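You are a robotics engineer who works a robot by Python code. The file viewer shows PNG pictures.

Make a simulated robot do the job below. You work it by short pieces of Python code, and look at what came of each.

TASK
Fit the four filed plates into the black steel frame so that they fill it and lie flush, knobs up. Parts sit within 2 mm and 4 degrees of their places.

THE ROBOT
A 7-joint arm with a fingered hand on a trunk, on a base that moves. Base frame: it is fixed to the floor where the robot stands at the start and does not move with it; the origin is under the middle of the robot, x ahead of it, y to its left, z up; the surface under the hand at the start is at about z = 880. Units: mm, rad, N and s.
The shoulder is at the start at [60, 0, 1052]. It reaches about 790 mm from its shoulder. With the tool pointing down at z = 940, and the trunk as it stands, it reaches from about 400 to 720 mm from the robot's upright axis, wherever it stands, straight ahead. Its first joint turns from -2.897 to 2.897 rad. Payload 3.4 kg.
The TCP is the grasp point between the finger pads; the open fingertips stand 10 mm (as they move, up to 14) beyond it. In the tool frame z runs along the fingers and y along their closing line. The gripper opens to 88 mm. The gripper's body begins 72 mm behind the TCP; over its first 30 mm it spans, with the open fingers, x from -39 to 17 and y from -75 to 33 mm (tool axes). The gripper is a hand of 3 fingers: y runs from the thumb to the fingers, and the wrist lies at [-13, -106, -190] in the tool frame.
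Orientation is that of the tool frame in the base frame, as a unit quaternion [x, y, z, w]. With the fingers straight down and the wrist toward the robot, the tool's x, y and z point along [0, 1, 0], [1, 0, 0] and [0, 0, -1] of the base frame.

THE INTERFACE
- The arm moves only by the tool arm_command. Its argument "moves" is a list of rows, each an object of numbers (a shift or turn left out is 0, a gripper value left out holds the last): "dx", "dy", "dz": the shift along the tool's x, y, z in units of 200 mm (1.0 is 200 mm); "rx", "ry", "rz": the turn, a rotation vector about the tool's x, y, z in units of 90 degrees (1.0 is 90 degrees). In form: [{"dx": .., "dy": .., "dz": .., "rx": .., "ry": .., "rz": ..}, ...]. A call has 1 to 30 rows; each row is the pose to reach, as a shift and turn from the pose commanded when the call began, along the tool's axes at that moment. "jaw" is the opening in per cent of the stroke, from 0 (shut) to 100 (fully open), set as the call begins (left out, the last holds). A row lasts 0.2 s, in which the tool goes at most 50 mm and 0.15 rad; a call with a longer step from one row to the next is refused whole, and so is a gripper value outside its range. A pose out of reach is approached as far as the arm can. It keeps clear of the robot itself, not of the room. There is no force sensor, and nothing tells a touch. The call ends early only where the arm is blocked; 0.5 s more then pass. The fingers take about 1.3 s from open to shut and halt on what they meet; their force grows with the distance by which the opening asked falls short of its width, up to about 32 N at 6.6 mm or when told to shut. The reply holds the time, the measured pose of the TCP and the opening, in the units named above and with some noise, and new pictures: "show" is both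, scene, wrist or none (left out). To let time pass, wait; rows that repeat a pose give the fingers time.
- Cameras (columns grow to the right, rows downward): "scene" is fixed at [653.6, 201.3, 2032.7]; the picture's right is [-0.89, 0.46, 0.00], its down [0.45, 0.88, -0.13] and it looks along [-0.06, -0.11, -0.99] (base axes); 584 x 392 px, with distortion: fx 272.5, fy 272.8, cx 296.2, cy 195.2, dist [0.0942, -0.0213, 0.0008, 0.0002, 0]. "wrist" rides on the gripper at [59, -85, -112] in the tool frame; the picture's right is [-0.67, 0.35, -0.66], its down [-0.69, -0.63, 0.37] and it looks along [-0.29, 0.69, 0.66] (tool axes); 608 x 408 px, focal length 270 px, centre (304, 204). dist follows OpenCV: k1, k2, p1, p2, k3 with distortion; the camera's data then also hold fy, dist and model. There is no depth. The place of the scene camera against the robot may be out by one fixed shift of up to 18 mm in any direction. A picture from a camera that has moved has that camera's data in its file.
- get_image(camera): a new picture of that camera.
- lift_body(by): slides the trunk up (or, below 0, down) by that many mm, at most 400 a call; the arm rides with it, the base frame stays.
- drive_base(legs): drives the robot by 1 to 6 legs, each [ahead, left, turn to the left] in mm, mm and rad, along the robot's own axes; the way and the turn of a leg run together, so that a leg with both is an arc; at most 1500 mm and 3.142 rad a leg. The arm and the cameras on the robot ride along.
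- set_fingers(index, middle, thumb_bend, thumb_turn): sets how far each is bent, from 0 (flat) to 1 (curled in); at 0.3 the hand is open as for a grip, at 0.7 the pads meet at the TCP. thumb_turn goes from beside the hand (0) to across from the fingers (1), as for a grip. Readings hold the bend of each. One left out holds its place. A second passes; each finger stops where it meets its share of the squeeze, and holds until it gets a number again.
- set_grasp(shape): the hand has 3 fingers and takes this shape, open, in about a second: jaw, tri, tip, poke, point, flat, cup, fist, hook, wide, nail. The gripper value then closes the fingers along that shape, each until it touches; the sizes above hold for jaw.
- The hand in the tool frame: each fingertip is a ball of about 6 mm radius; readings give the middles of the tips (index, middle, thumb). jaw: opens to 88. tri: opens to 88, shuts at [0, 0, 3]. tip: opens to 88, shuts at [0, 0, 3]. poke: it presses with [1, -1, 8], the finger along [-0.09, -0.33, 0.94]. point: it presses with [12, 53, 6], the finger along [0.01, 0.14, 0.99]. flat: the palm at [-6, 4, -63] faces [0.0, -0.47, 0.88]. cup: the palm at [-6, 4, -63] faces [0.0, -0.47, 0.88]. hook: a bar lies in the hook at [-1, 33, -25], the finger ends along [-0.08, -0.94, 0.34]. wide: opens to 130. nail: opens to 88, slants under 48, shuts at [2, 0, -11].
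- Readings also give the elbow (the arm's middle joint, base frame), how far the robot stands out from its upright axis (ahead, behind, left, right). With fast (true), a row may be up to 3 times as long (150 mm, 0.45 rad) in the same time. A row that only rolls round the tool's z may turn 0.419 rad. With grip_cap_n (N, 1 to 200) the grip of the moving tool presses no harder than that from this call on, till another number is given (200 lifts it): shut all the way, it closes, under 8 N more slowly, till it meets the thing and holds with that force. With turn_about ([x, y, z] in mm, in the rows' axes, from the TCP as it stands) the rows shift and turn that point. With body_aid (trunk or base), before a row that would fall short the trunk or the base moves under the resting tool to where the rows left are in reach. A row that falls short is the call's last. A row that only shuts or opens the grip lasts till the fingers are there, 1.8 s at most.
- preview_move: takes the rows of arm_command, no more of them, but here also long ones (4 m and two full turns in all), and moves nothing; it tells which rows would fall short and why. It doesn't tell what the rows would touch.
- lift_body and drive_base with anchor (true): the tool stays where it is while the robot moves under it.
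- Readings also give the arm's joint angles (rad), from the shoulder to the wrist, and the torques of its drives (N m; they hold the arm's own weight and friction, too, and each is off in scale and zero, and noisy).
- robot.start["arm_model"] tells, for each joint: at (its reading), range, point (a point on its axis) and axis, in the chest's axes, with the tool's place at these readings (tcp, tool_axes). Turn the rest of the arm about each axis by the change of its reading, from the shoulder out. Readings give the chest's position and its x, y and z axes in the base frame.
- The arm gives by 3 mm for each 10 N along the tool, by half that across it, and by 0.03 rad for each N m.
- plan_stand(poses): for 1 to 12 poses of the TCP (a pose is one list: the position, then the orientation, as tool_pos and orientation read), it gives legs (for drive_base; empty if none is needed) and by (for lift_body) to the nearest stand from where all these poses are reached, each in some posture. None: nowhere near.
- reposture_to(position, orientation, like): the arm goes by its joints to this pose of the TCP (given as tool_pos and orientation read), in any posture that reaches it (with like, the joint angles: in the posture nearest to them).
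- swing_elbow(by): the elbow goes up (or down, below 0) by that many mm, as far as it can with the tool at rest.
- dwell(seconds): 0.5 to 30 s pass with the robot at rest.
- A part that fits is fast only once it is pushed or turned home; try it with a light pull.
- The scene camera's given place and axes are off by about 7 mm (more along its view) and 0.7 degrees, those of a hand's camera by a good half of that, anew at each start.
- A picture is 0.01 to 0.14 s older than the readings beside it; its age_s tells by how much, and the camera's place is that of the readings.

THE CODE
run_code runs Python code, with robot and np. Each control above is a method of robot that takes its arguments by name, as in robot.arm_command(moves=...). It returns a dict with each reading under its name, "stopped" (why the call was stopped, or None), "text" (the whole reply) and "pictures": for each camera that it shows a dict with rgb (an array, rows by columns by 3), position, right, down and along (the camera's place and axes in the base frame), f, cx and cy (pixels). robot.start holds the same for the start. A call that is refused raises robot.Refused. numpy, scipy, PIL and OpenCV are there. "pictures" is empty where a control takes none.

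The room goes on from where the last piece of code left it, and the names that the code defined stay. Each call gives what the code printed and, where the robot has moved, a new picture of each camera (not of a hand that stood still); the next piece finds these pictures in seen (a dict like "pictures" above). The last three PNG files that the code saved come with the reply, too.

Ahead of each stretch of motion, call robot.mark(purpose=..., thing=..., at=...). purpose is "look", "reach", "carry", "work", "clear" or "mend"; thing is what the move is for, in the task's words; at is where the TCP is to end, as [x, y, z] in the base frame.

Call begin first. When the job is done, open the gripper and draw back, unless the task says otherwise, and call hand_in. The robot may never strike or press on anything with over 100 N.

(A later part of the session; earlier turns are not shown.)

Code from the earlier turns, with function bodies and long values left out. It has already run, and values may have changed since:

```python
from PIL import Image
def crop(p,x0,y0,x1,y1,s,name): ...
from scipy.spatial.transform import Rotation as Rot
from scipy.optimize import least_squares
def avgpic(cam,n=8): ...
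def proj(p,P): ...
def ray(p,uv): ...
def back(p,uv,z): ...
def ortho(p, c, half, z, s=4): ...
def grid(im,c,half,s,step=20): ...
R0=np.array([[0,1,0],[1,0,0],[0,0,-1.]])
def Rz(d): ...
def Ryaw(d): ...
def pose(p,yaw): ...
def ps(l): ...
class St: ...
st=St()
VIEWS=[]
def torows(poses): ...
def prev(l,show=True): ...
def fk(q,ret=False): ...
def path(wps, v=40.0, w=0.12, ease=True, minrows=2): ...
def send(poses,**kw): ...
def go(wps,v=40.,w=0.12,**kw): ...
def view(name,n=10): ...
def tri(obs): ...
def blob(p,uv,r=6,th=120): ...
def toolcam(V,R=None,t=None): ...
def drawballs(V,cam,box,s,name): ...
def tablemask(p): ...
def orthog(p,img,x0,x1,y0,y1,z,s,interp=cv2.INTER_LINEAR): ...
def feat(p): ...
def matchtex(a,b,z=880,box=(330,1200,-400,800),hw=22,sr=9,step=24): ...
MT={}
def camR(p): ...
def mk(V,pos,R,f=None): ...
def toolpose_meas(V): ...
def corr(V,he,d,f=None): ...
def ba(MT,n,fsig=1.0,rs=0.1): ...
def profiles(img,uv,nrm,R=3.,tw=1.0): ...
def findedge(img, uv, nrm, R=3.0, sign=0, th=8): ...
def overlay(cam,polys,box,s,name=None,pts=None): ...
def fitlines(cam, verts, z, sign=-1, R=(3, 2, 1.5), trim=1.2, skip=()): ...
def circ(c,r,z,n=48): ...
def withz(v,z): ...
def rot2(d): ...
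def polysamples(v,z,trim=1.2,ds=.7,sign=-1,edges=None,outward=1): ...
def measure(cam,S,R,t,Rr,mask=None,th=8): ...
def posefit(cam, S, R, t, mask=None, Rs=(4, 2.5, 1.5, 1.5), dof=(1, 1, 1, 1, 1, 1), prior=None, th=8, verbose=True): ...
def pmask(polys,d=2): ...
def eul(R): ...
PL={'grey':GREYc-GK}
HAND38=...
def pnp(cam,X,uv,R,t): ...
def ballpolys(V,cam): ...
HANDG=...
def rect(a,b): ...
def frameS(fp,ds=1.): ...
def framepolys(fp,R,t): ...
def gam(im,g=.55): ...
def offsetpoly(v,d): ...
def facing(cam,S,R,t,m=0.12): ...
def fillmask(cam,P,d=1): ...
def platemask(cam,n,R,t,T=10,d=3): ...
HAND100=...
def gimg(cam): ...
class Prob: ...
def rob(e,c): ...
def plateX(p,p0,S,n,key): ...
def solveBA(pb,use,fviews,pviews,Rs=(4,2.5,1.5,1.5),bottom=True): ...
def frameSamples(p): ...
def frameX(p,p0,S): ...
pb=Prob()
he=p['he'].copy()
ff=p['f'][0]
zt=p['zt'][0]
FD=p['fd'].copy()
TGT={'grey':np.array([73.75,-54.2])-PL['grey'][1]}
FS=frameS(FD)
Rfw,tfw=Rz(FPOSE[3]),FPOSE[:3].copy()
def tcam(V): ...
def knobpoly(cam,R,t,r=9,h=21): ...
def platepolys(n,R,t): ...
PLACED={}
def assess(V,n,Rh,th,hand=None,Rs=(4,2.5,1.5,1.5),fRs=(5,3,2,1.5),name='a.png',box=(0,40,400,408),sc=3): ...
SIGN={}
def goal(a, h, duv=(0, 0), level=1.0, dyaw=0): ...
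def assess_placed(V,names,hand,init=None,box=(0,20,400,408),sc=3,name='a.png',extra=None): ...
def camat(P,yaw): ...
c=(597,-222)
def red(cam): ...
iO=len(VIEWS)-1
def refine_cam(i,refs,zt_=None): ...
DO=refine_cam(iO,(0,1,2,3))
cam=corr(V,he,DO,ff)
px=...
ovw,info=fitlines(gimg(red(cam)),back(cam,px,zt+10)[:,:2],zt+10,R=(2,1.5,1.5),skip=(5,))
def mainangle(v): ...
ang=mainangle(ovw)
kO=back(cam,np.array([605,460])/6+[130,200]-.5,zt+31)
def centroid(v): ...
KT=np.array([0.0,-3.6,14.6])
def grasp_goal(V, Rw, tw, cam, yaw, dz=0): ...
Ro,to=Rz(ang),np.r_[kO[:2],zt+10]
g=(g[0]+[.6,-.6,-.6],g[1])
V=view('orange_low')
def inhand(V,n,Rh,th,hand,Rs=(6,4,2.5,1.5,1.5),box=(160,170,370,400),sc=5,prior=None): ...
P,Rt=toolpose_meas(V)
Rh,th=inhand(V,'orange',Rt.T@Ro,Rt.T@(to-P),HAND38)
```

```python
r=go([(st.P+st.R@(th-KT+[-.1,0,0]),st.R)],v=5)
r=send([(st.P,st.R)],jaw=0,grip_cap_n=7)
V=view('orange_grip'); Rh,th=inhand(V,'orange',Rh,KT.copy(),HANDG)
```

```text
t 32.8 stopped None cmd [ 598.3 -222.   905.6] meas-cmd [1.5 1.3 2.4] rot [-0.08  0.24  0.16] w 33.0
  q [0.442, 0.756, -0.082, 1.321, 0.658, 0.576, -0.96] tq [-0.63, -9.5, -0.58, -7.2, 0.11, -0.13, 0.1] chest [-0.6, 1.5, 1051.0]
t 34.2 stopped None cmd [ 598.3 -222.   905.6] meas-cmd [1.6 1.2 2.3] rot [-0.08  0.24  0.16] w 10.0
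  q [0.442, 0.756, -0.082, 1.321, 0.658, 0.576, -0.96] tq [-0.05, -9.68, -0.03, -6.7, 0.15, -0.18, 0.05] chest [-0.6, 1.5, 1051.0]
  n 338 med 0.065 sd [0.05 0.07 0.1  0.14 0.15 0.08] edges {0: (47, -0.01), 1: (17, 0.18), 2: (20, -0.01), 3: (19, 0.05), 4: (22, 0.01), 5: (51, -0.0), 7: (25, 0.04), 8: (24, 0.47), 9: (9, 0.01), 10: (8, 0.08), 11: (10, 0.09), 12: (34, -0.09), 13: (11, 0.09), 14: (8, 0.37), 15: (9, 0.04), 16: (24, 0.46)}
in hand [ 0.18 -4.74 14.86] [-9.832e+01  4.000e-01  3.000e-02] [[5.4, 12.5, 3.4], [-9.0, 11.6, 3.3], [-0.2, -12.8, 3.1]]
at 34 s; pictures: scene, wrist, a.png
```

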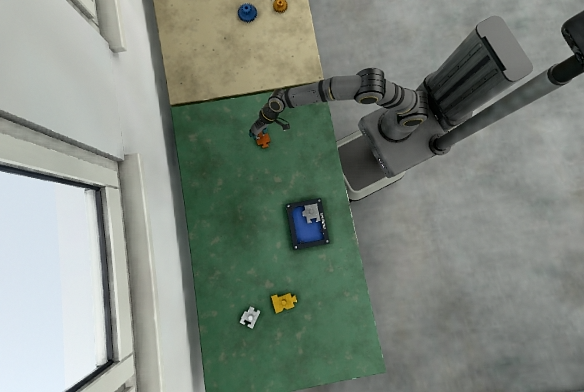

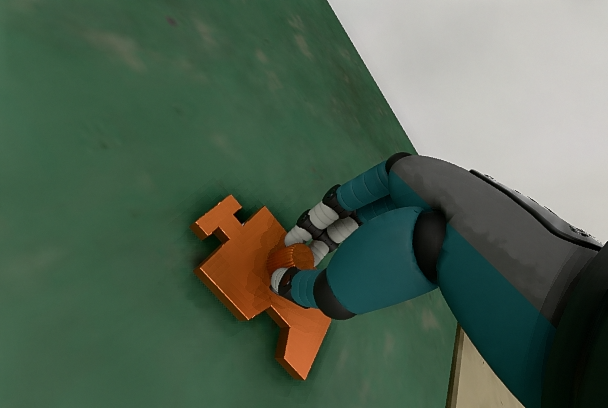

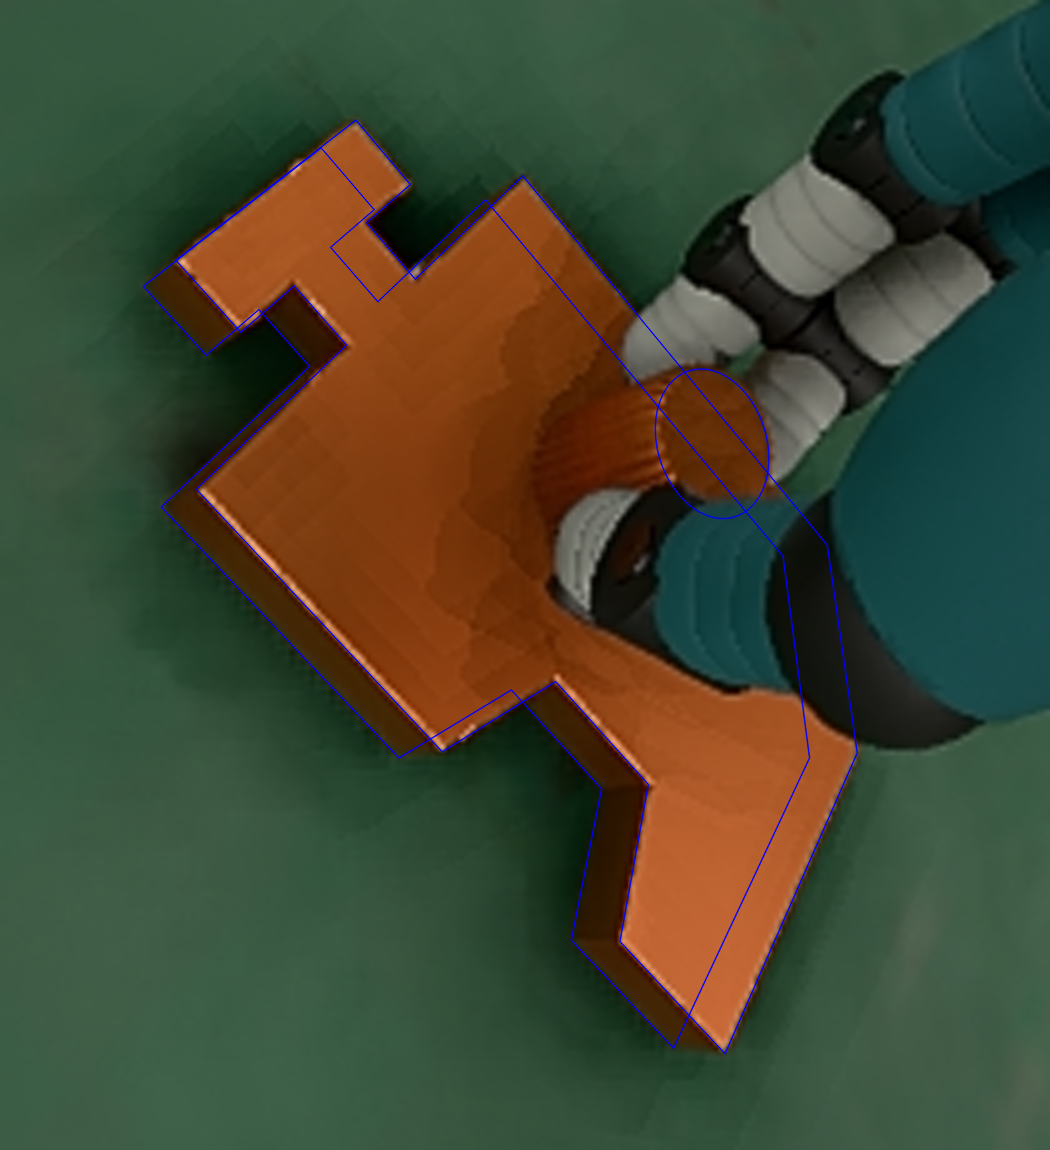

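```python
TGT['orange']=np.array([24.7,33.7])
robot.mark(purpose='carry',thing='orange plate',at=[614,167,917])
P0=st.P.copy()
lift=[(P0+[0,0,h],st.R) for h in (1.5,6,14,25)]
sv=(st.P,st.R); st.P,st.R=lift[-1]
rest=path([((599,-205,952),Ryaw(-.4)),((601,-150,958),Ryaw(-1.5)),((613,140,956),Ryaw(-8)),((614.5,166.7,944),Ryaw(-8.4))],v=30)
st.P,st.R=sv
r=send(lift+rest,grip_cap_n=10)
V=view('orange_hover')
_assess=assess
def assess(V,n,Rh,th,hand=None,Rs=(4,2.5,1.5,1.5),fRs=(5,3,2,1.5),name='a.png',box=(0,40,400,408),sc=3):
    tc=gimg(tcam(V)); hand=HANDG if hand is None else hand
    pc=gimg(red(tcam(V))) if n in('orange','yellow') else tc
    Rh,th,q=posefit(pc,polysamples(PL[n],0,sign=SIGN.get(n,-1)),Rh,th,pmask(hand+[knobpoly(tc,Rh,th)]),Rs=Rs)
    P,Rt=toolpose_meas(V); Rf0,tf0=Rt.T@Rfw,Rt.T@(tfw-P)
    m=pmask(hand)|platemask(tc,n,Rh,th); m0=m.copy()
    for k,(Rk,tk) in PLACED.items(): m=m|platemask(tc,k,Rf0@Rk,Rf0@tk+tf0,T=0,d=3)
    Rf,tf,q2=posefit(tc,FS,Rf0,tf0,m,Rs=fRs,prior=[3,3,3,.15,.15,.3],th=6)
    Rr,tr=Rf.T@Rh,Rf.T@(th-tf)
    print('frame shift vs readings',(Rt@(tf-tf0)).round(2),np.degrees(Rot.from_matrix(Rt@Rf@Rf0.T@Rt.T).as_rotvec()).round(2))
    cf=mk(V,Rf.T@(tc['position']-tf),Rf.T@camR(tc),ff); pl=[]; now={}
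    for k,(Rk,tk) in PLACED.items(): m0=m0|pmask([knobpoly(cf,Rk,tk)])
    for k,(Rk,tk) in PLACED.items():
        try:
            R,t,qq=posefit(gimg(red(cf) if k in('orange','yellow') else cf),polysamples(PL[k],0),Rk,tk,m0,Rs=(2,1.5,1.2),dof=(1,1,0,0,0,1),prior=[1,1,1,1,1,1],verbose=False)
            print(' ',k,'now',(t[:2]-TGT[k]).round(2),eul(R)[0],len(qq)); pl.append((withz(PL[k],0)@(Rf@R).T+Rf@t+tf,(255,0,255))); now[k]=(R,t)
        except Exception as e: print(k,e)
    print('in hand',th.round(2),eul(R0@Rh)); print('in frame',tr.round(2),'err',(tr[:2]-TGT[n]).round(2),'yaw,tilt v,tilt u',eul(Rr))
    B=withz(PL[n],-10)@Rr.T+tr; print('bottom z range',B[:,2].min().round(2),B[:,2].max().round(2),'bottom err',((Rr@[0,0,-10]+tr)[:2]-TGT[n]).round(2))
    c=tcam(V); c['rgb']=gam(c['rgb'],.7)
    overlay(c,pl+platepolys(n,Rh,th)[:1]+[(withz(rect(*FD[:2]),0)@Rf.T+tf,(255,0,0)),(withz(rect(*FD[2:4]),0)@Rf.T+tf,(255,0,0)),(withz(PL[n]+TGT[n],0)@Rf.T+tf,(0,255,0))],box,sc,name)
    return dict(Rh=Rh,th=th,Rf=Rf,tf=tf,Rr=Rr,tr=tr,n=n,V=V,cf=cf,now=now)
A=assess(V,'orange',Rh,th,Rs=(6,4,2.5,1.5,1.5))
```

```text
t 39.7 stopped None cmd [614.5 166.7 944. ] meas-cmd [0.6 0.8 0.6] rot [ 0.16 -0.01  0.37] w 10.8
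  q [-0.794, 0.742, -0.654, 1.377, 0.199, 0.56, 0.41] tq [-0.8, -10.95, -5.42, -8.46, -0.13, -0.92, 0.08] chest [0.5, 1.4, 1051.6]
  n 336 med 0.08 sd [0.06 0.07 0.11 0.14 0.14 0.08] edges {0: (48, 0.01), 1: (17, 0.21), 2: (20, 0.02), 3: (19, 0.07), 4: (22, -0.0), 5: (49, 0.03), 7: (23, 0.01), 8: (27, 0.2), 9: (9, 0.08), 10: (8, 0.24), 11: (11, 0.03), 12: (33, -0.22), 13: (11, -0.01), 14: (4, 0.55), 15: (9, 0.07), 16: (26, 0.25)}
  n 281 med 0.159 sd [0.11 0.04 0.13 0.1  0.12 0.07] edges {1: (8, 0.18), 2: (82, -0.21), 3: (89, -0.02), 4: (22, -0.04), 5: (1, 0.72), 6: (41, -0.19), 7: (38, 0.47)}
frame shift vs readings [0.22 1.61 0.92] [ 0.07 -0.13  0.16]
  grey now [ 0.37 -0.25] -0.2 240
in hand [ 0.51 -4.68 15.7 ] [-99.6    2.62   0.27]
in frame [25.83 34.96 26.67] err [1.13 1.26] yaw,tilt v,tilt u [-1.06  2.58  0.22]
bottom z range 14.31 18.95 bottom err [0.68 1.3 ]
at 40 s; pictures: scene, wrist, a.png
```

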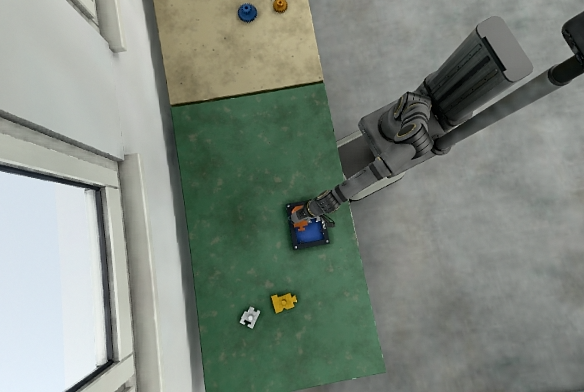

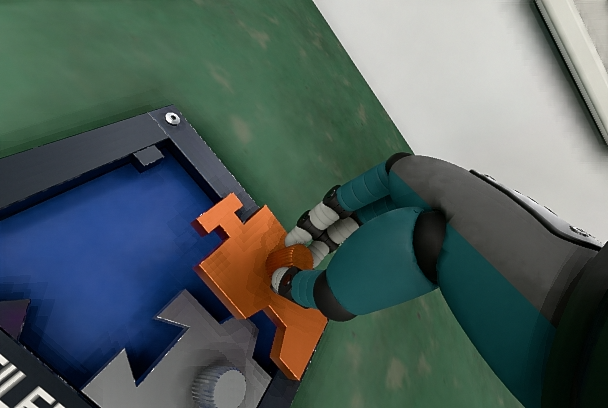

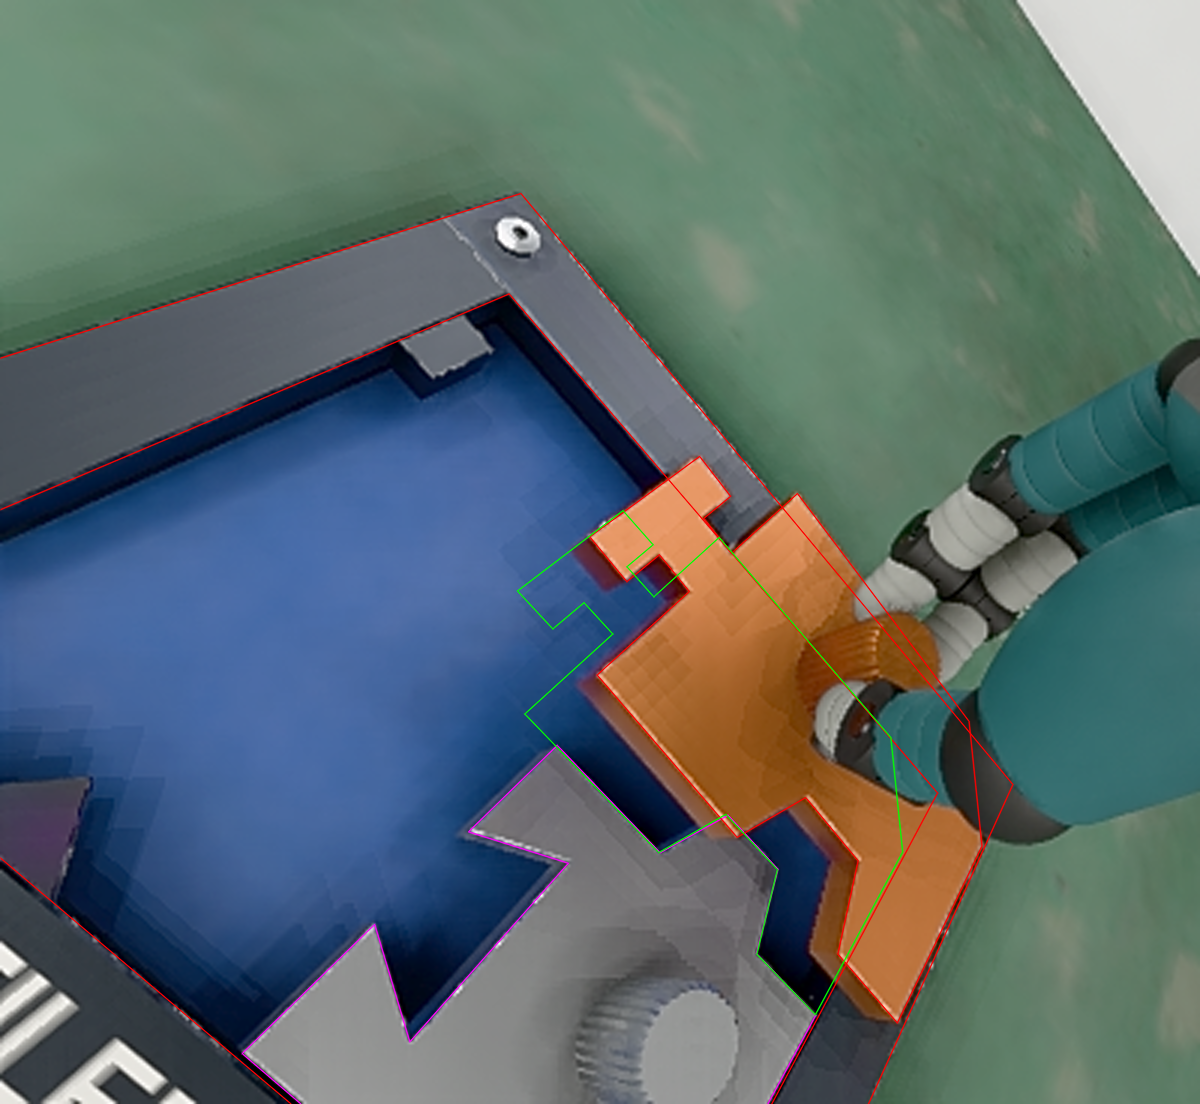

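```python
d=np.zeros(17); d[[8,16,14]]=-.2; d[1]=-.1; d[12]=.05
PL['orange']=offsetpoly(PL['orange'],d)
HP=0.9
PLACED['grey']=(Rz(-.03),np.r_[TGT['grey']+[.49,-.21],HP])
def sceneS():
    L=[FS]
    for j,(k,(R,t)) in enumerate(PLACED.items()):
        S=polysamples(PL[k],0,ds=1.); S[:,:3]=S[:,:3]@R.T+t; S[:,3:6]=S[:,3:6]@R.T; S[:,6:9]=S[:,6:9]@R.T; S[:,10]+=100*(j+1); L.append(S)
    return np.concatenate(L)
def scenefit(V,m,fRs=(5,3,2,1.5),useplaced=True,verbose=False):
    tc=gimg(tcam(V)); P,Rt=toolpose_meas(V); Rf0,tf0=Rt.T@Rfw,Rt.T@(tfw-P)
    Rf,tf=Rf0,tf0
    for it in range(2):
        mk_=m.copy(); mp=m.copy()
        for k,(Rk,tk) in PLACED.items():
            mk_|=pmask([knobpoly(tc,Rf@Rk,Rf@tk+tf)],3); mp|=platemask(tc,k,Rf@Rk,Rf@tk+tf,T=0,d=3)
        S=sceneS() if useplaced else FS
        ij=np.clip(proj(tc,S[:,:3]@Rf.T+tf).round().astype(int),0,[607,407])
        S=S[(S[:,10]>=100)|(mp[ij[:,1],ij[:,0]]==0)]
        Rf,tf,q=posefit(tc,S,Rf0,tf,mk_,Rs=fRs if it==0 else (2,1.5,1.3),prior=[3,3,3,.15,.15,.3],th=6,verbose=verbose and it==1)
    print('frame shift vs readings',(Rt@(tf-tf0)).round(2),np.degrees(Rot.from_matrix(Rt@Rf@Rf0.T@Rt.T).as_rotvec()).round(2))
    return Rf,tf,mk_
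def assess(V,n,Rh,th,hand=None,Rs=(4,2.5,1.5,1.5),fRs=(5,3,2,1.5),name='a.png',box=(0,40,400,408),sc=3,useplaced=True,verbose=False):
    tc=gimg(tcam(V)); hand=HANDG if hand is None else hand
    pc=gimg(red(tcam(V))) if n in('orange','yellow') else tc
    Rh,th,q=posefit(pc,polysamples(PL[n],0,sign=SIGN.get(n,-1)),Rh,th,pmask(hand+[knobpoly(tc,Rh,th)]),Rs=Rs)
    Rf,tf,m0=scenefit(V,pmask(hand)|platemask(tc,n,Rh,th),fRs,useplaced,verbose)
    Rr,tr=Rf.T@Rh,Rf.T@(th-tf)
    cf=mk(V,Rf.T@(tc['position']-tf),Rf.T@camR(tc),ff); pl=[]; now={}
    for k,(Rk,tk) in PLACED.items():
        try:
            R,t,qq=posefit(gimg(red(cf) if k in('orange','yellow') else cf),polysamples(PL[k],0),Rk,tk,m0,Rs=(2,1.5,1.2),dof=(1,1,0,0,0,1),prior=[1,1,1,1,1,1],verbose=False)
            print(' ',k,'now',(t[:2]-TGT[k]).round(2),eul(R)[0],len(qq)); pl.append((withz(PL[k],0)@(Rf@R).T+Rf@t+tf,(255,0,255))); now[k]=(R,t)
        except Exception as e: print(k,e)
    print('in hand',th.round(2),eul(R0@Rh)); print('in frame',tr.round(2),'err',(tr[:2]-TGT[n]).round(2),'yaw,tilt v,tilt u',eul(Rr))
    B=withz(PL[n],-10)@Rr.T+tr; print('bottom z range',B[:,2].min().round(2),B[:,2].max().round(2),'bottom err',((Rr@[0,0,-10]+tr)[:2]-TGT[n]).round(2))
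    c=tcam(V); c['rgb']=gam(c['rgb'],.7)
    overlay(c,pl+platepolys(n,Rh,th)[:1]+[(withz(rect(*FD[:2]),0)@Rf.T+tf,(255,0,0)),(withz(rect(*FD[2:4]),0)@Rf.T+tf,(255,0,0)),(withz(PL[n]+TGT[n],HP)@Rf.T+tf,(0,255,0))],box,sc,name)
    return dict(Rh=Rh,th=th,Rf=Rf,tf=tf,Rr=Rr,tr=tr,n=n,V=V,cf=cf,now=now)
A=assess(V,'orange',A['Rh'],A['th'],verbose=True)
r=go([goal(A,14)],v=8)
V=view('orange_h14'); A=assess(V,'orange',A['Rh'],A['th'],verbose=True)
```

```text
n 341 med 0.072 sd [0.05 0.07 0.1  0.14 0.13 0.07] edges {0: (48, 0.01), 1: (17, -0.01), 2: (20, 0.0), 3: (19, 0.05), 4: (22, -0.0), 5: (50, 0.03), 7: (25, -0.01), 8: (27, -0.02), 9: (9, 0.08), 10: (7, -0.02), 11: (10, -0.0), 12: (35, 0.04), 13: (10, -0.01), 14: (7, 0.05), 15: (9, 0.07), 16: (26, 0.0)}
  n 167 med 0.121 sd [0.07 0.05 0.21 0.14 0.12 0.07] edges {100: (6, 0.16), 101: (11, -0.06), 102: (16, -0.11), 103: (11, 0.04), 104: (6, -0.09), 105: (4, 0.21), 106: (25, 0.12), 107: (16, 0.14), 108: (15, 0.29), 109: (26, 0.01), 110: (14, 0.14), 111: (17, -0.05)}
frame shift vs readings [0.37 1.58 0.26] [-0.07  0.02 -0.03]
  grey now [ 0.49 -0.21] -0.04 242
in hand [ 0.6  -4.74 15.6 ] [-99.58   2.64   0.19]
in frame [25.72 34.78 27.41] err [1.02 1.08] yaw,tilt v,tilt u [-0.85  2.77  0.23]
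bottom z range 14.87 19.85 bottom err [0.54 1.13]
t 40.9 stopped None cmd [614.1 168.7 930.5] meas-cmd [ 0.1 -1.   1.4] rot [ 0.22  0.09 -0.  ] w 10.8
  q [-0.803, 0.785, -0.66, 1.349, 0.182, 0.579, 0.421] tq [-0.71, -10.63, -5.43, -8.83, -0.16, -0.7, 0.12] chest [0.6, 1.5, 1051.6]
  n 338 med 0.06 sd [0.05 0.06 0.1  0.13 0.12 0.07] edges {0: (48, 0.01), 1: (19, -0.01), 2: (20, 0.0), 3: (19, -0.04), 4: (22, -0.0), 5: (50, -0.01), 7: (25, 0.04), 8: (28, -0.05), 9: (8, 0.02), 10: (6, 0.17), 11: (8, -0.11), 12: (31, 0.13), 13: (10, -0.03), 14: (8, 0.06), 15: (9, -0.03), 16: (27, 0.04)}
  n 107 med 0.084 sd [0.08 0.04 0.24 0.15 0.13 0.11] edges {100: (8, 0.09), 101: (12, -0.02), 107: (17, -0.06), 108: (13, -0.02), 109: (27, 0.04), 110: (13, 0.31), 111: (17, -0.01)}
frame shift vs readings [0.49 0.83 0.22] [-0.04  0.   -0.11]
  grey now [ 0.49 -0.22] -0.05 150
in hand [ 0.87 -4.71 15.64] [-99.74   3.61   0.11]
in frame [24.34 33.12 14.46] err [-0.36 -0.58] yaw,tilt v,tilt u [-0.51  1.05 -0.23]
bottom z range 3.54 5.46 bottom err [-0.54 -0.62]
at 41 s; pictures: scene, wrist, a.png
```

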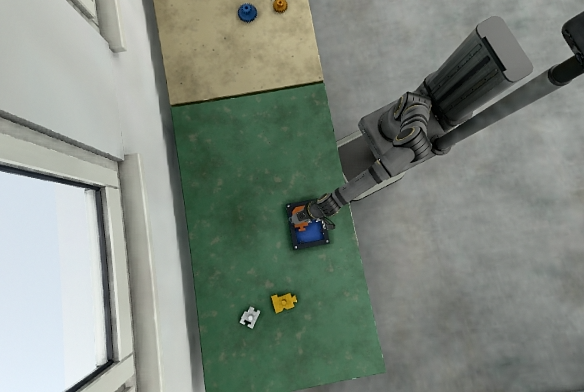

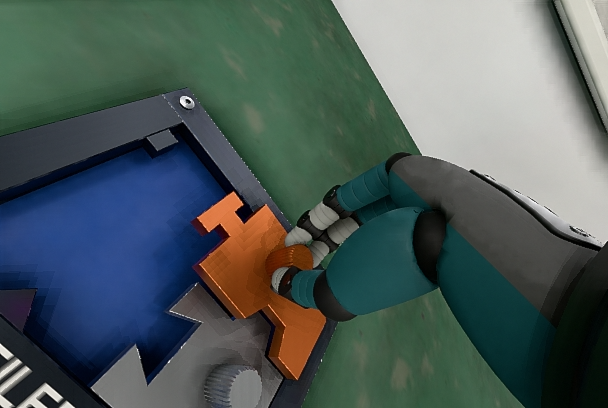

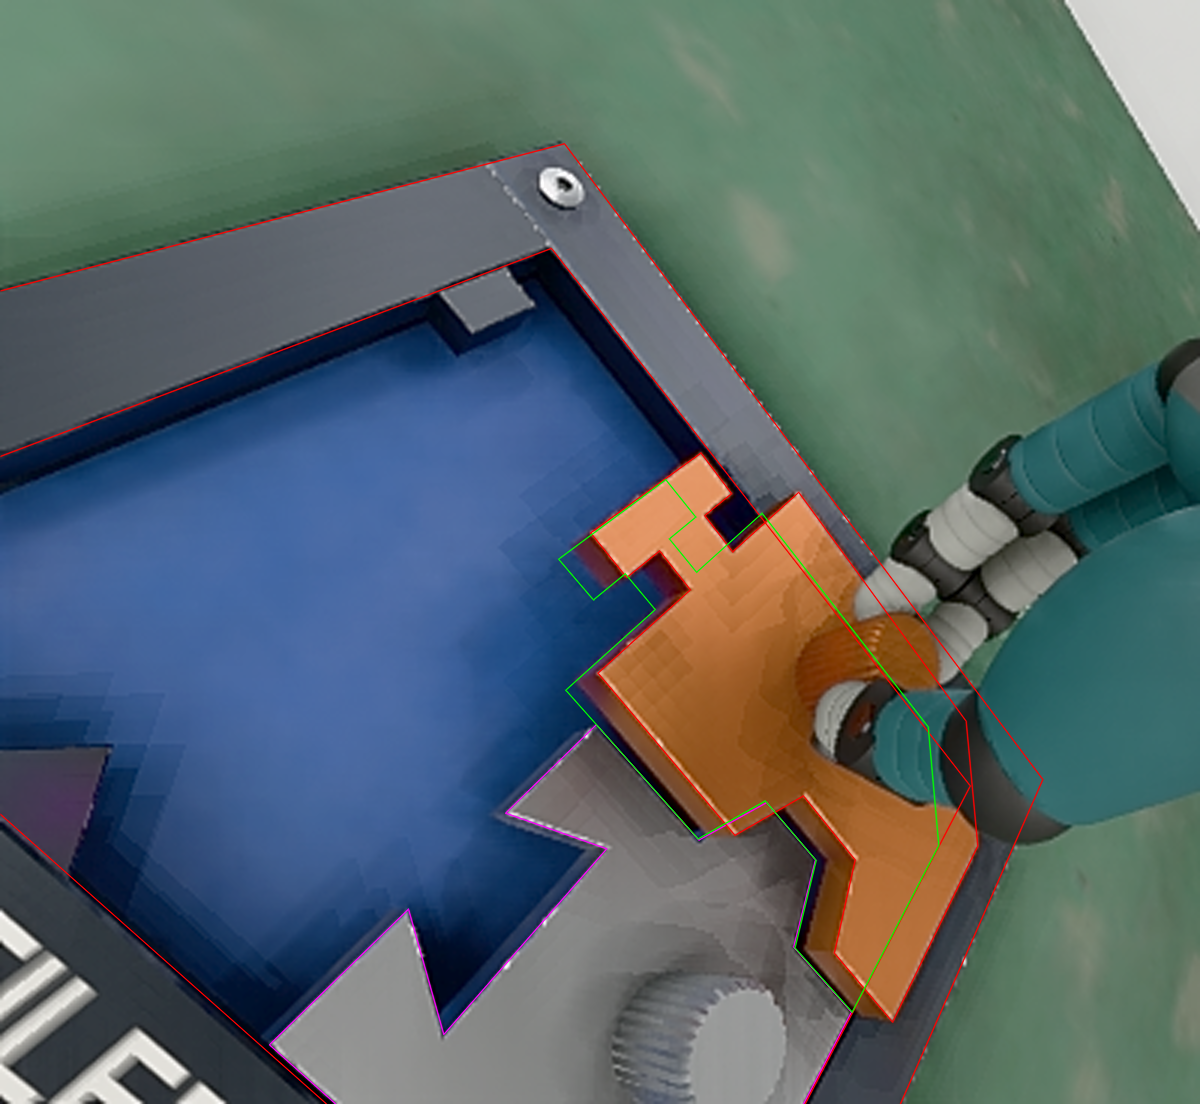

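```python
def findedge(img,uv,nrm,R=3.,sign=0,th=8):
    s,pr=profiles(img,uv,nrm,R)
    d=pr[:,4:]-pr[:,:-4]; sc=s[2:-2]
    g=np.linalg.norm(d,axis=2)/1.732
    sg=np.asarray(sign).reshape(-1,1)
    g=g*((np.sign(d.sum(2))==sg)|(sg==0))
    k=(g*(np.abs(sc)<=R)*np.exp(-(sc/(2*R))**2)).argmax(1); k=np.clip(k,1,len(sc)-2); i=np.arange(len(k))
    a,b,c=g[i,k-1],g[i,k],g[i,k+1]
    off=sc[k]+.25*np.clip(.5*(a-c)/np.minimum(a-2*b+c,-1e-6),-1,1)
    ok=(b>th)&(b>=a)&(b>=c)&(uv[:,0]>4)&(uv[:,0]<603)&(uv[:,1]>4)&(uv[:,1]<403)
    return off,ok,b
A=assess(V,'orange',A['Rh'],A['th'],verbose=True,box=(150,150,360,400),sc=5)
```

```text
n 332 med 0.059 sd [0.05 0.07 0.1  0.13 0.13 0.07] edges {0: (48, 0.01), 1: (17, -0.02), 2: (20, -0.0), 3: (19, -0.06), 4: (21, 0.0), 5: (47, -0.02), 7: (26, 0.04), 8: (27, -0.05), 9: (9, 0.01), 10: (6, 0.17), 11: (9, -0.12), 12: (30, 0.14), 13: (10, -0.03), 14: (8, 0.07), 15: (9, -0.03), 16: (26, 0.04)}
  n 441 med 0.125 sd [0.03 0.03 0.05 0.06 0.05 0.03] edges {1: (50, -0.05), 2: (97, -0.1), 3: (86, 0.03), 4: (21, 0.09), 6: (48, -0.07), 7: (39, 1.06), 100: (3, 1.15), 101: (12, 0.11), 107: (17, -0.09), 108: (14, 0.55), 109: (27, -0.01), 110: (11, -0.49), 111: (16, -0.03)}
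frame shift vs readings [0.22 0.91 0.32] [-0.11 -0.16 -0.1 ]
  grey now [0.47 0.08] -0.01 155
in hand [ 0.87 -4.71 15.63] [-99.74   3.62   0.12]
in frame [24.35 33.45 14.25] err [-0.35 -0.25] yaw,tilt v,tilt u [-0.52  1.09 -0.41]
bottom z range 3.28 5.34 bottom err [-0.54 -0.32]
at 41 s; pictures: a.png
```

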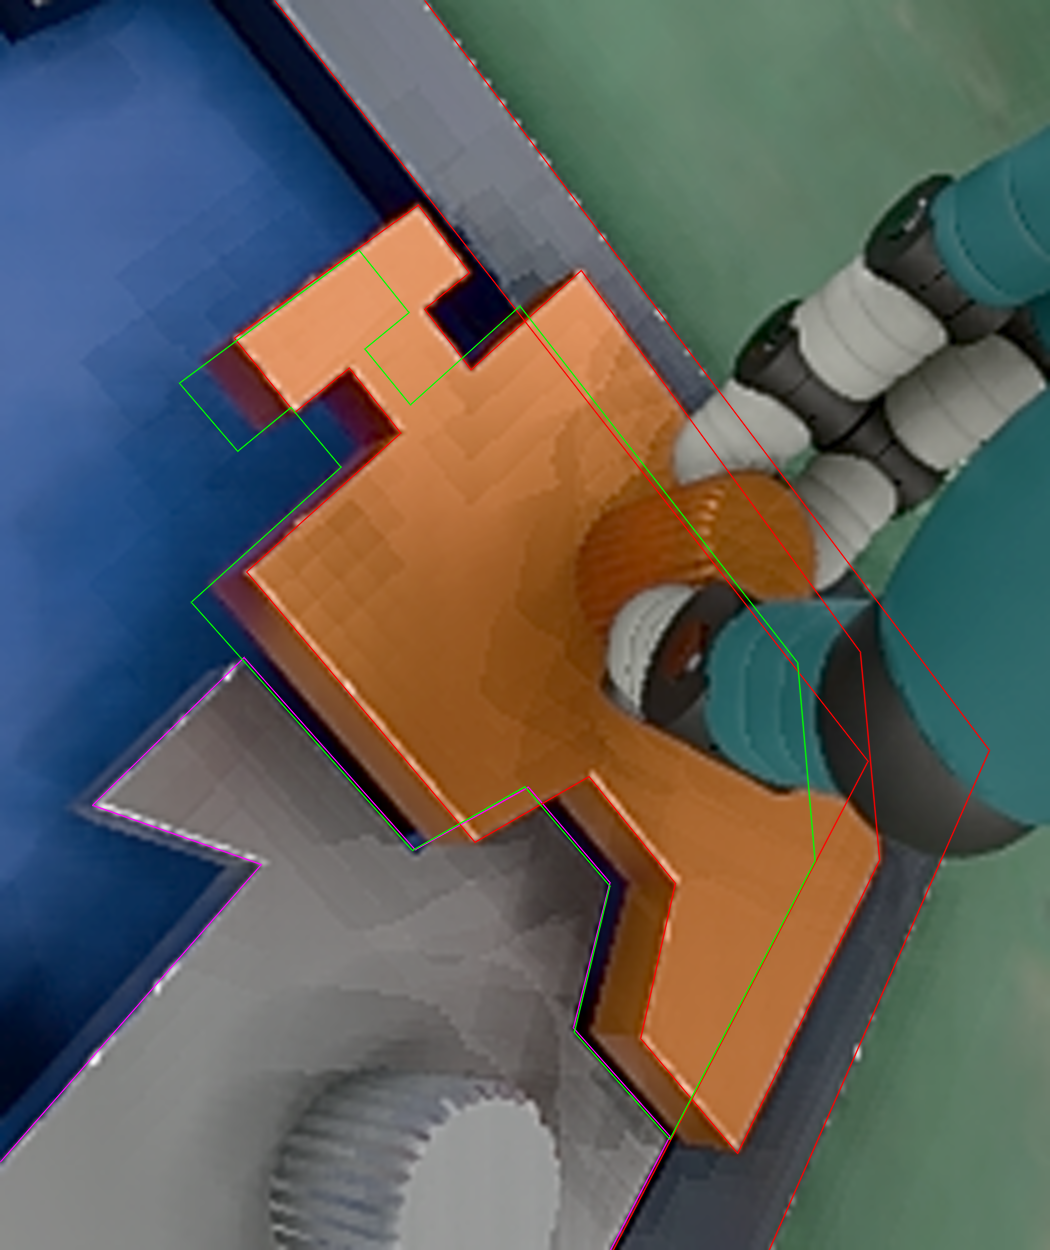

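```python
r=send([goal(A,h,duv=(0,.1),level=1.2) for h in (13,12,10.5,9,7.5,6)])
V=view('orange_h6'); A=assess(V,'orange',A['Rh'],A['th'],verbose=True,box=(150,150,360,400),sc=5)
```

```text
t 42.4 stopped None cmd [614.3 168.7 922.3] meas-cmd [1.3 0.8 1.3] rot [-0.18 -0.02  0.16] w 10.7
  q [-0.82, 0.81, -0.672, 1.346, 0.164, 0.571, 0.431] tq [-0.58, -10.43, -5.49, -8.02, -0.11, -0.84, 0.12] chest [0.5, 1.4, 1051.6]
  n 335 med 0.062 sd [0.05 0.07 0.1  0.14 0.13 0.07] edges {0: (48, -0.01), 1: (16, -0.0), 2: (20, -0.0), 3: (18, 0.03), 4: (20, -0.01), 5: (50, -0.0), 7: (24, 0.04), 8: (27, -0.09), 9: (9, -0.08), 10: (8, -0.07), 11: (11, -0.08), 12: (32, 0.05), 13: (10, -0.0), 14: (7, -0.05), 15: (9, 0.01), 16: (26, -0.04)}
  n 447 med 0.1 sd [0.03 0.02 0.05 0.06 0.04 0.03] edges {1: (49, -0.06), 2: (98, -0.04), 3: (84, 0.04), 4: (22, 0.03), 6: (59, -0.06), 7: (39, 1.14), 100: (4, 0.36), 101: (8, 0.4), 107: (13, 0.15), 108: (15, 0.17), 109: (27, -0.03), 110: (12, 0.08), 111: (17, -0.01)}
frame shift vs readings [ 0.94  1.25 -0.  ] [-0.12 -0.13 -0.01]
  grey now [ 0.47 -0.16] 0.0 141
in hand [ 0.46 -4.67 15.86] [-99.6    2.49  -0.3 ]
in frame [24.05 33.53  6.55] err [-0.65 -0.17] yaw,tilt v,tilt u [ 0.29 -1.72 -0.09]
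bottom z range -4.95 -1.9 bottom err [-0.35 -0.18]
at 42 s; pictures: scene, wrist, a.png
```

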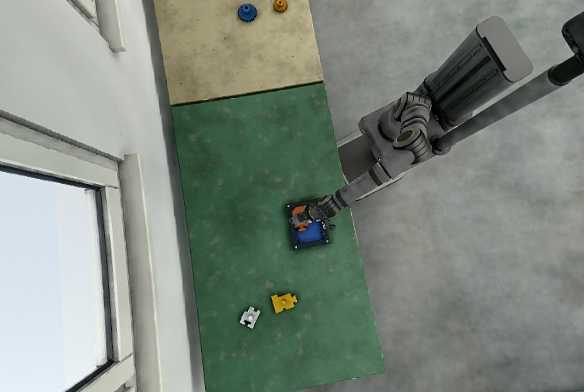

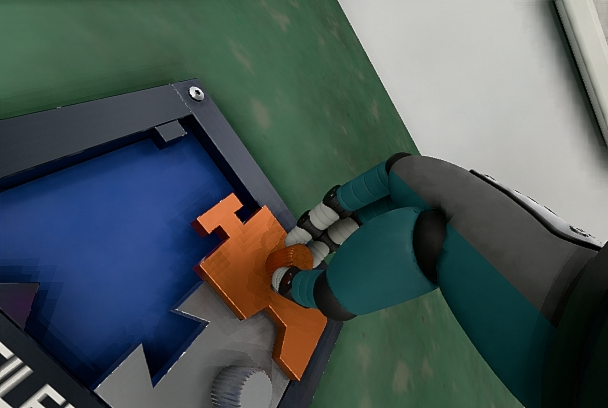

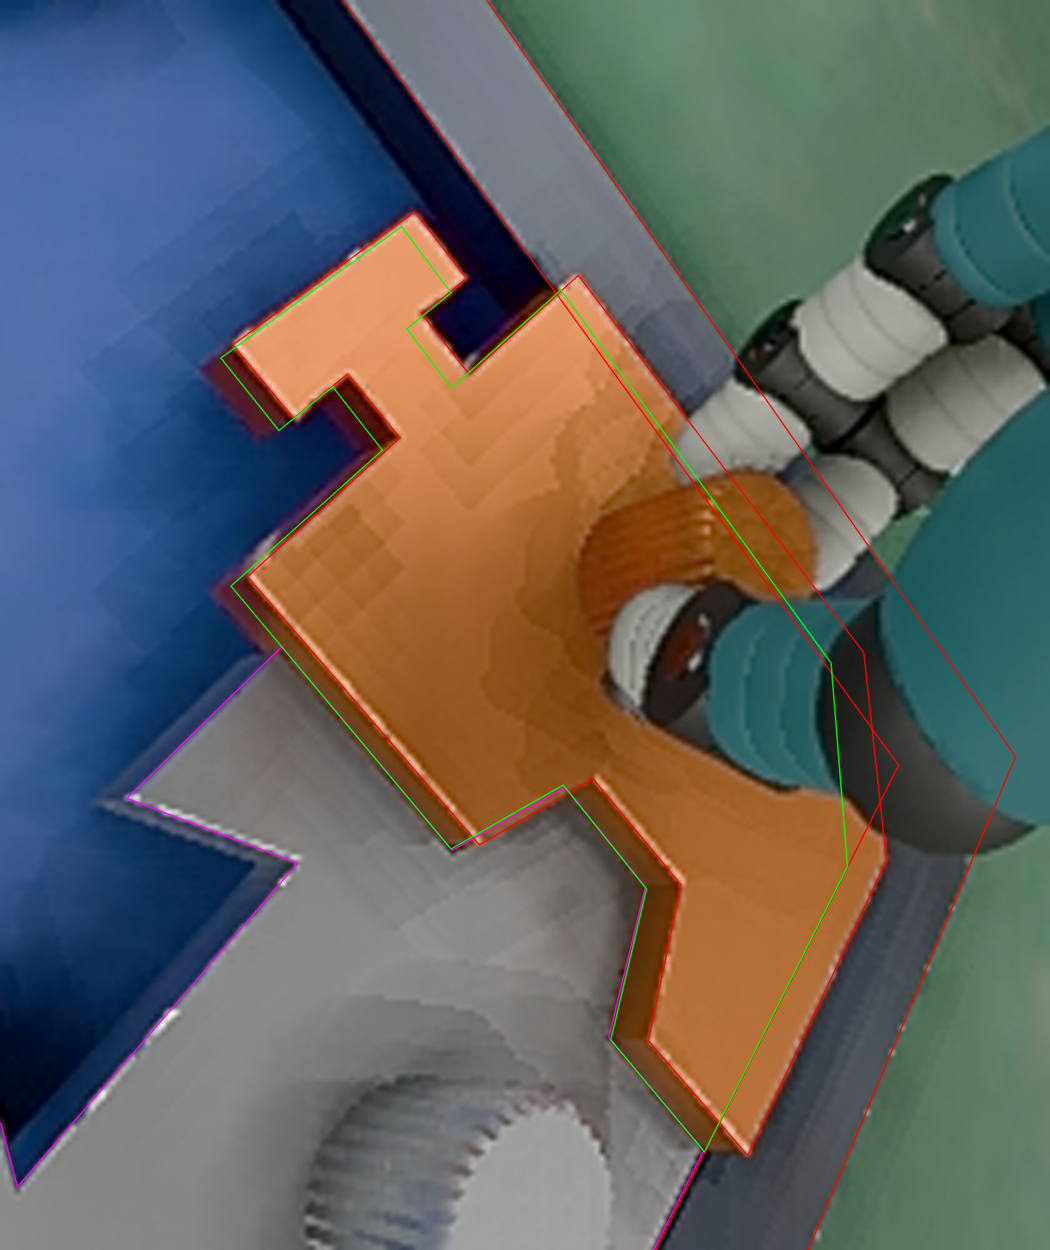

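```python
r=send([goal(A,h,duv=(-.3,-.1),level=l) for h,l in ((5,.4),(3.3,.7),(1.6,.8),(0,.8))])
V=view('orange_h0'); A=assess(V,'orange',A['Rh'],A['th'],verbose=True,box=(150,150,360,400),sc=5)
```

```text
t 43.4 stopped None cmd [614.1 168.  915.8] meas-cmd [-0.5  1.4  2. ] rot [-0.04  0.18  0.13] w 10.6
  q [-0.81, 0.803, -0.658, 1.372, 0.178, 0.536, 0.429] tq [0.15, -9.75, -4.64, -7.01, -0.07, -0.6, 0.07] chest [0.5, 1.4, 1051.7]
  n 325 med 0.108 sd [0.05 0.08 0.11 0.15 0.14 0.08] edges {0: (46, -0.03), 1: (19, 0.11), 2: (19, -0.13), 3: (15, 0.82), 4: (21, 0.01), 5: (45, -0.02), 7: (25, 0.01), 8: (27, -0.04), 9: (9, -0.03), 10: (7, 0.18), 11: (11, -0.06), 12: (32, 0.07), 13: (10, -0.0), 14: (7, -0.13), 15: (6, 0.08), 16: (26, -0.02)}
  n 434 med 0.099 sd [0.03 0.03 0.05 0.05 0.04 0.03] edges {1: (42, -0.07), 2: (97, -0.02), 3: (90, -0.01), 4: (21, -0.1), 6: (58, -0.03), 7: (29, 1.09), 100: (5, -0.15), 101: (10, 0.33), 107: (10, -0.29), 108: (14, -0.14), 109: (28, -0.09), 110: (13, 0.52), 111: (17, 0.12)}
frame shift vs readings [0.17 1.4  0.42] [-0.12 -0.2  -0.09]
  grey now [ 0.42 -0.16] 0.25 135
in hand [ 0.57 -4.5  15.9 ] [-99.29   2.89  -0.26]
in frame [24.41 33.45  0.41] err [-0.29 -0.25] yaw,tilt v,tilt u [ 0.27  0.15 -0.24]
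bottom z range -9.76 -9.36 bottom err [-0.31 -0.29]
at 43 s; pictures: scene, wrist, a.png
```

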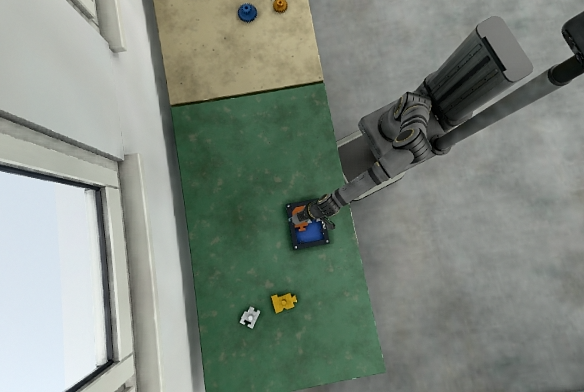

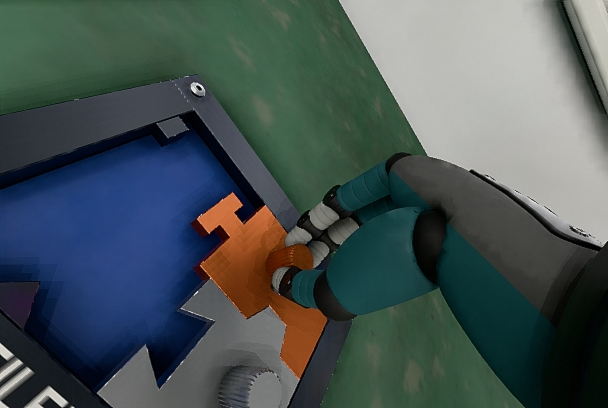

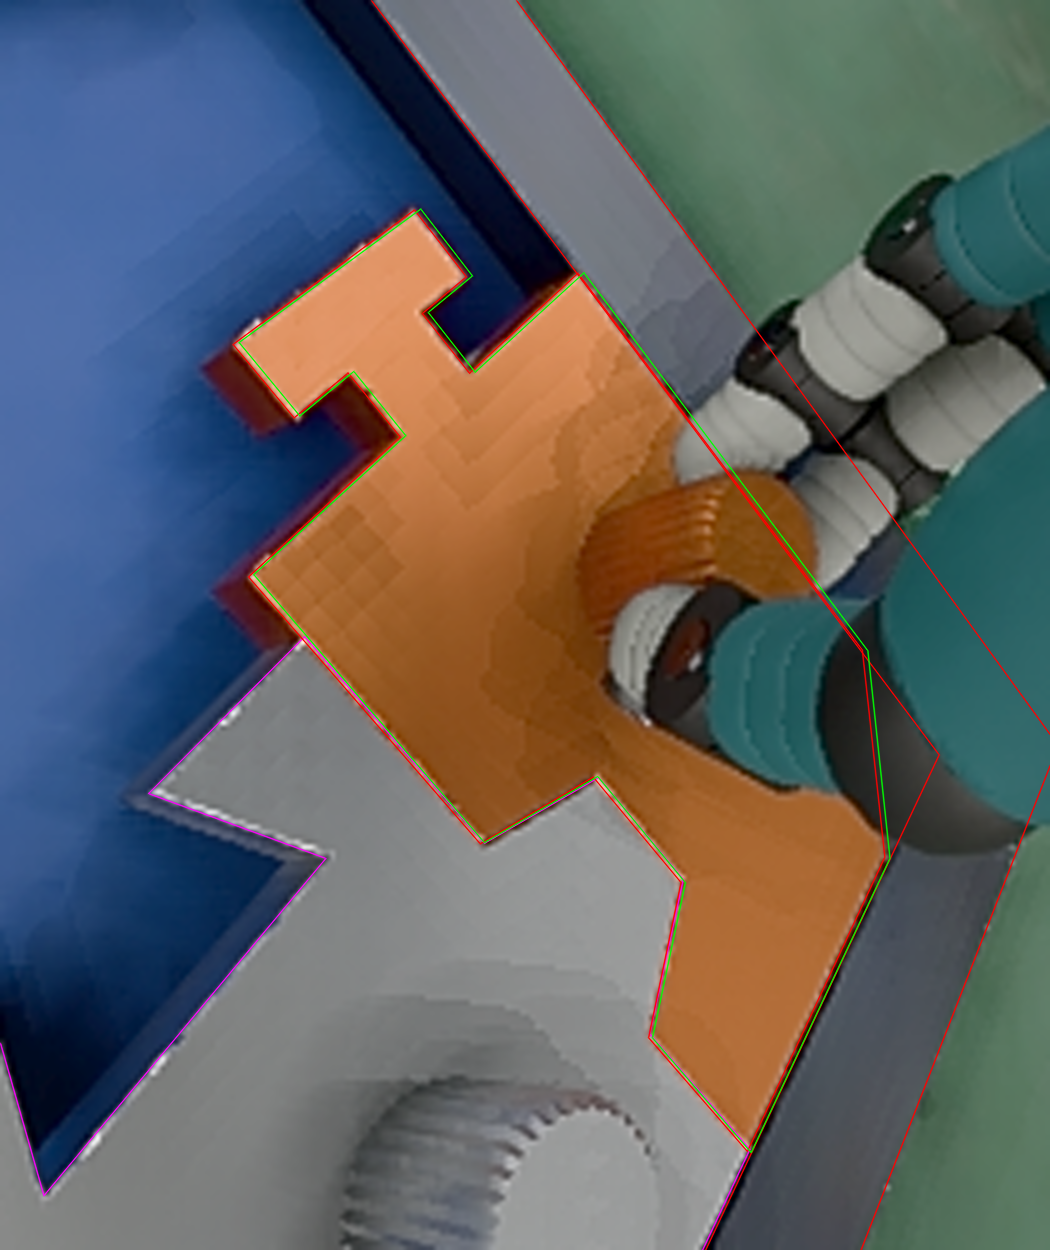

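```python
robot.mark(purpose='clear',thing='orange plate',at=[600,165,990])
r=send([(st.P,st.R)],jaw=34)
P0=st.P.copy()
r=send([(P0+[0,0,7],st.R),(P0+[0,0,22],st.R),(P0+[-3,0,44],Ryaw(-6)),(P0+[-8,-2,64],Ryaw(-2)),(P0+[-12,-3,74],Ryaw(0))],jaw=100)
V=view('orange_done')
PLACED['orange']=(Rz(.25),np.r_[TGT['orange']+[-.29,-.25],HP])
def assess_placed(V,hand,box=(0,20,400,408),sc=3,name='a.png',useplaced=False,update=False):
    Rf,tf,hm=scenefit(V,pmask(hand),useplaced=useplaced,verbose=True); tc=tcam(V)
    cf=mk(V,Rf.T@(tc['position']-tf),Rf.T@camR(tc),ff); out={};pl=[]
    for k,(Rk,tk) in PLACED.items():
        cg=gimg(red(cf) if k in('orange','yellow') else cf); S=polysamples(PL[k],0,sign=SIGN.get(k,-1))
        R,t,_=posefit(cg,S,Rk,tk,hm,Rs=(2,1.5,1.2)); print(k,'6dof',(t-np.r_[TGT[k],0]).round(2),eul(R))
        R,t,_=posefit(cg,S,Rz(eul(R)[0]),np.r_[t[:2],HP],hm,Rs=(2,1.5,1.2),dof=(1,1,0,0,0,1),verbose=False); print(k,'flat',(t-np.r_[TGT[k],0]).round(2),eul(R))
        out[k]=(R,t); pl+=platepolys(k,R,t)[:1]
    c=dict(cf); c['rgb']=gam(c['rgb'],.7)
    overlay(c,pl+[(withz(rect(*FD[:2]),0),(255,0,0)),(withz(rect(*FD[2:4]),0),(255,0,0))],box,sc,name)
    return out,cf
o,cf=assess_placed(V,HAND100)
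Image.fromarray(gam(ortho(cf,(0,0),100,HP,5.5),.8)).rotate(-90).save('b.png')
nd=np.array([np.cos(np.radians(-16.74)),np.sin(np.radians(-16.74))]); td=np.array([-nd[1],nd[0]])
for n_,t_ in [(700,675),(730,675),(760,675),(790,675),(850,675),(740,500),(740,400)]:
    xy=n_*nd+t_*td; rr=robot.plan_stand(poses=[pose((xy[0],xy[1],906),-16.7)])
    l=rr.get('legs'); print(n_,t_,l,rr.get('by'), (np.array(l[0][:2])@nd,np.array(l[0][:2])@td) if l else None)
```

```text
t 44.7 stopped None cmd [614.1 168.  915.8] meas-cmd [-1.1  0.4  1. ] rot [-0.03  0.34  0.12] w 28.7
  q [-0.81, 0.806, -0.656, 1.372, 0.18, 0.534, 0.429] tq [-0.32, -9.2, -4.33, -6.35, -0.08, -0.37, 0.09] chest [0.1, 1.3, 1051.7]
t 46.4 stopped None cmd [602.1 165.  989.8] meas-cmd [ 0.1 -0.3  2.1] rot [-0.08 -0.24  0.  ] w 81.8
  q [-0.749, 0.583, -0.583, 1.419, 0.178, 0.595, 0.23] tq [-0.07, -8.62, -2.57, -6.7, 0.0, -0.51, 0.01] chest [0.1, 1.3, 1051.7]
  n 455 med 0.165 sd [0.1  0.04 0.17 0.11 0.1  0.05] edges {0: (46, 0.04), 1: (13, -1.01), 2: (159, -0.04), 3: (115, -0.03), 4: (14, 1.34), 6: (57, -0.41), 7: (51, -0.13)}
frame shift vs readings [ 0.28 -0.62 -0.35] [ 0.11 -0.06  0.16]
  n 332 med 0.127 sd [0.05 0.06 0.28 0.43 0.31 0.09] edges {0: (68, 0.01), 1: (45, -0.01), 2: (11, -0.55), 3: (19, 0.15), 4: (18, 0.02), 5: (15, 0.57), 6: (33, -0.39), 7: (24, -0.01), 8: (22, 0.01), 9: (37, 0.18), 10: (17, 0.22), 11: (23, -0.14)}
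grey 6dof [ 0.49 -1.02  2.  ] [ 0.1  -0.04 -1.14]
grey flat [ 0.7  -0.89  0.9 ] [0.01 0.   0.  ]
  n 306 med 0.103 sd [0.04 0.17 0.33 0.31 0.27 0.13] edges {0: (43, -0.05), 1: (17, 0.04), 2: (10, -0.23), 3: (7, -0.91), 4: (15, -0.01), 6: (23, -0.13), 7: (52, 0.09), 8: (27, -0.07), 9: (8, -0.11), 10: (7, -0.08), 11: (11, -0.14), 12: (36, 0.02), 13: (10, 0.05), 14: (6, -0.57), 15: (9, 0.12), 16: (25, 0.01)}
orange 6dof [-0.36 -0.78  0.69] [ 0.23 -0.03  0.05]
orange flat [-0.36 -0.89  0.9 ] [0.22 0.   0.  ]
700 675 [[225.0, 450.0, 0.0]] 0.0 (np.float64(85.85175913381889), np.float64(495.73629628425306))
730 675 [[300.0, 525.0, 0.0], [0.0, 0.0, -0.262]] -100.0 (np.float64(136.07119737953283), np.float64(589.1601049321824))
760 675 [[300.0, 525.0, 0.0], [0.0, 0.0, -0.262]] -100.0 (np.float64(136.07119737953283), np.float64(589.1601049321824))
790 675 [[300.0, 525.0, 0.0], [0.0, 0.0, -0.262]] -100.0 (np.float64(136.07119737953283), np.float64(589.1601049321824))
850 675 [[825.0, 975.0, 0.0], [0.0, 0.0, -0.262]] 0.0 (np.float64(509.2094503006384), np.float64(1171.3051420208662))
740 500 [[225.0, 375.0, 0.0], [0.0, 0.0, -0.262]] 0.0 (np.float64(107.45394433492658), np.float64(423.9146728374314))
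740 400 [[225.0, 225.0, 0.0], [0.0, 0.0, -0.262]] -100.0 (np.float64(150.65831473714195), np.float64(280.2714259437881))
at 58 s; pictures: scene, wrist, a.png, b.png
```

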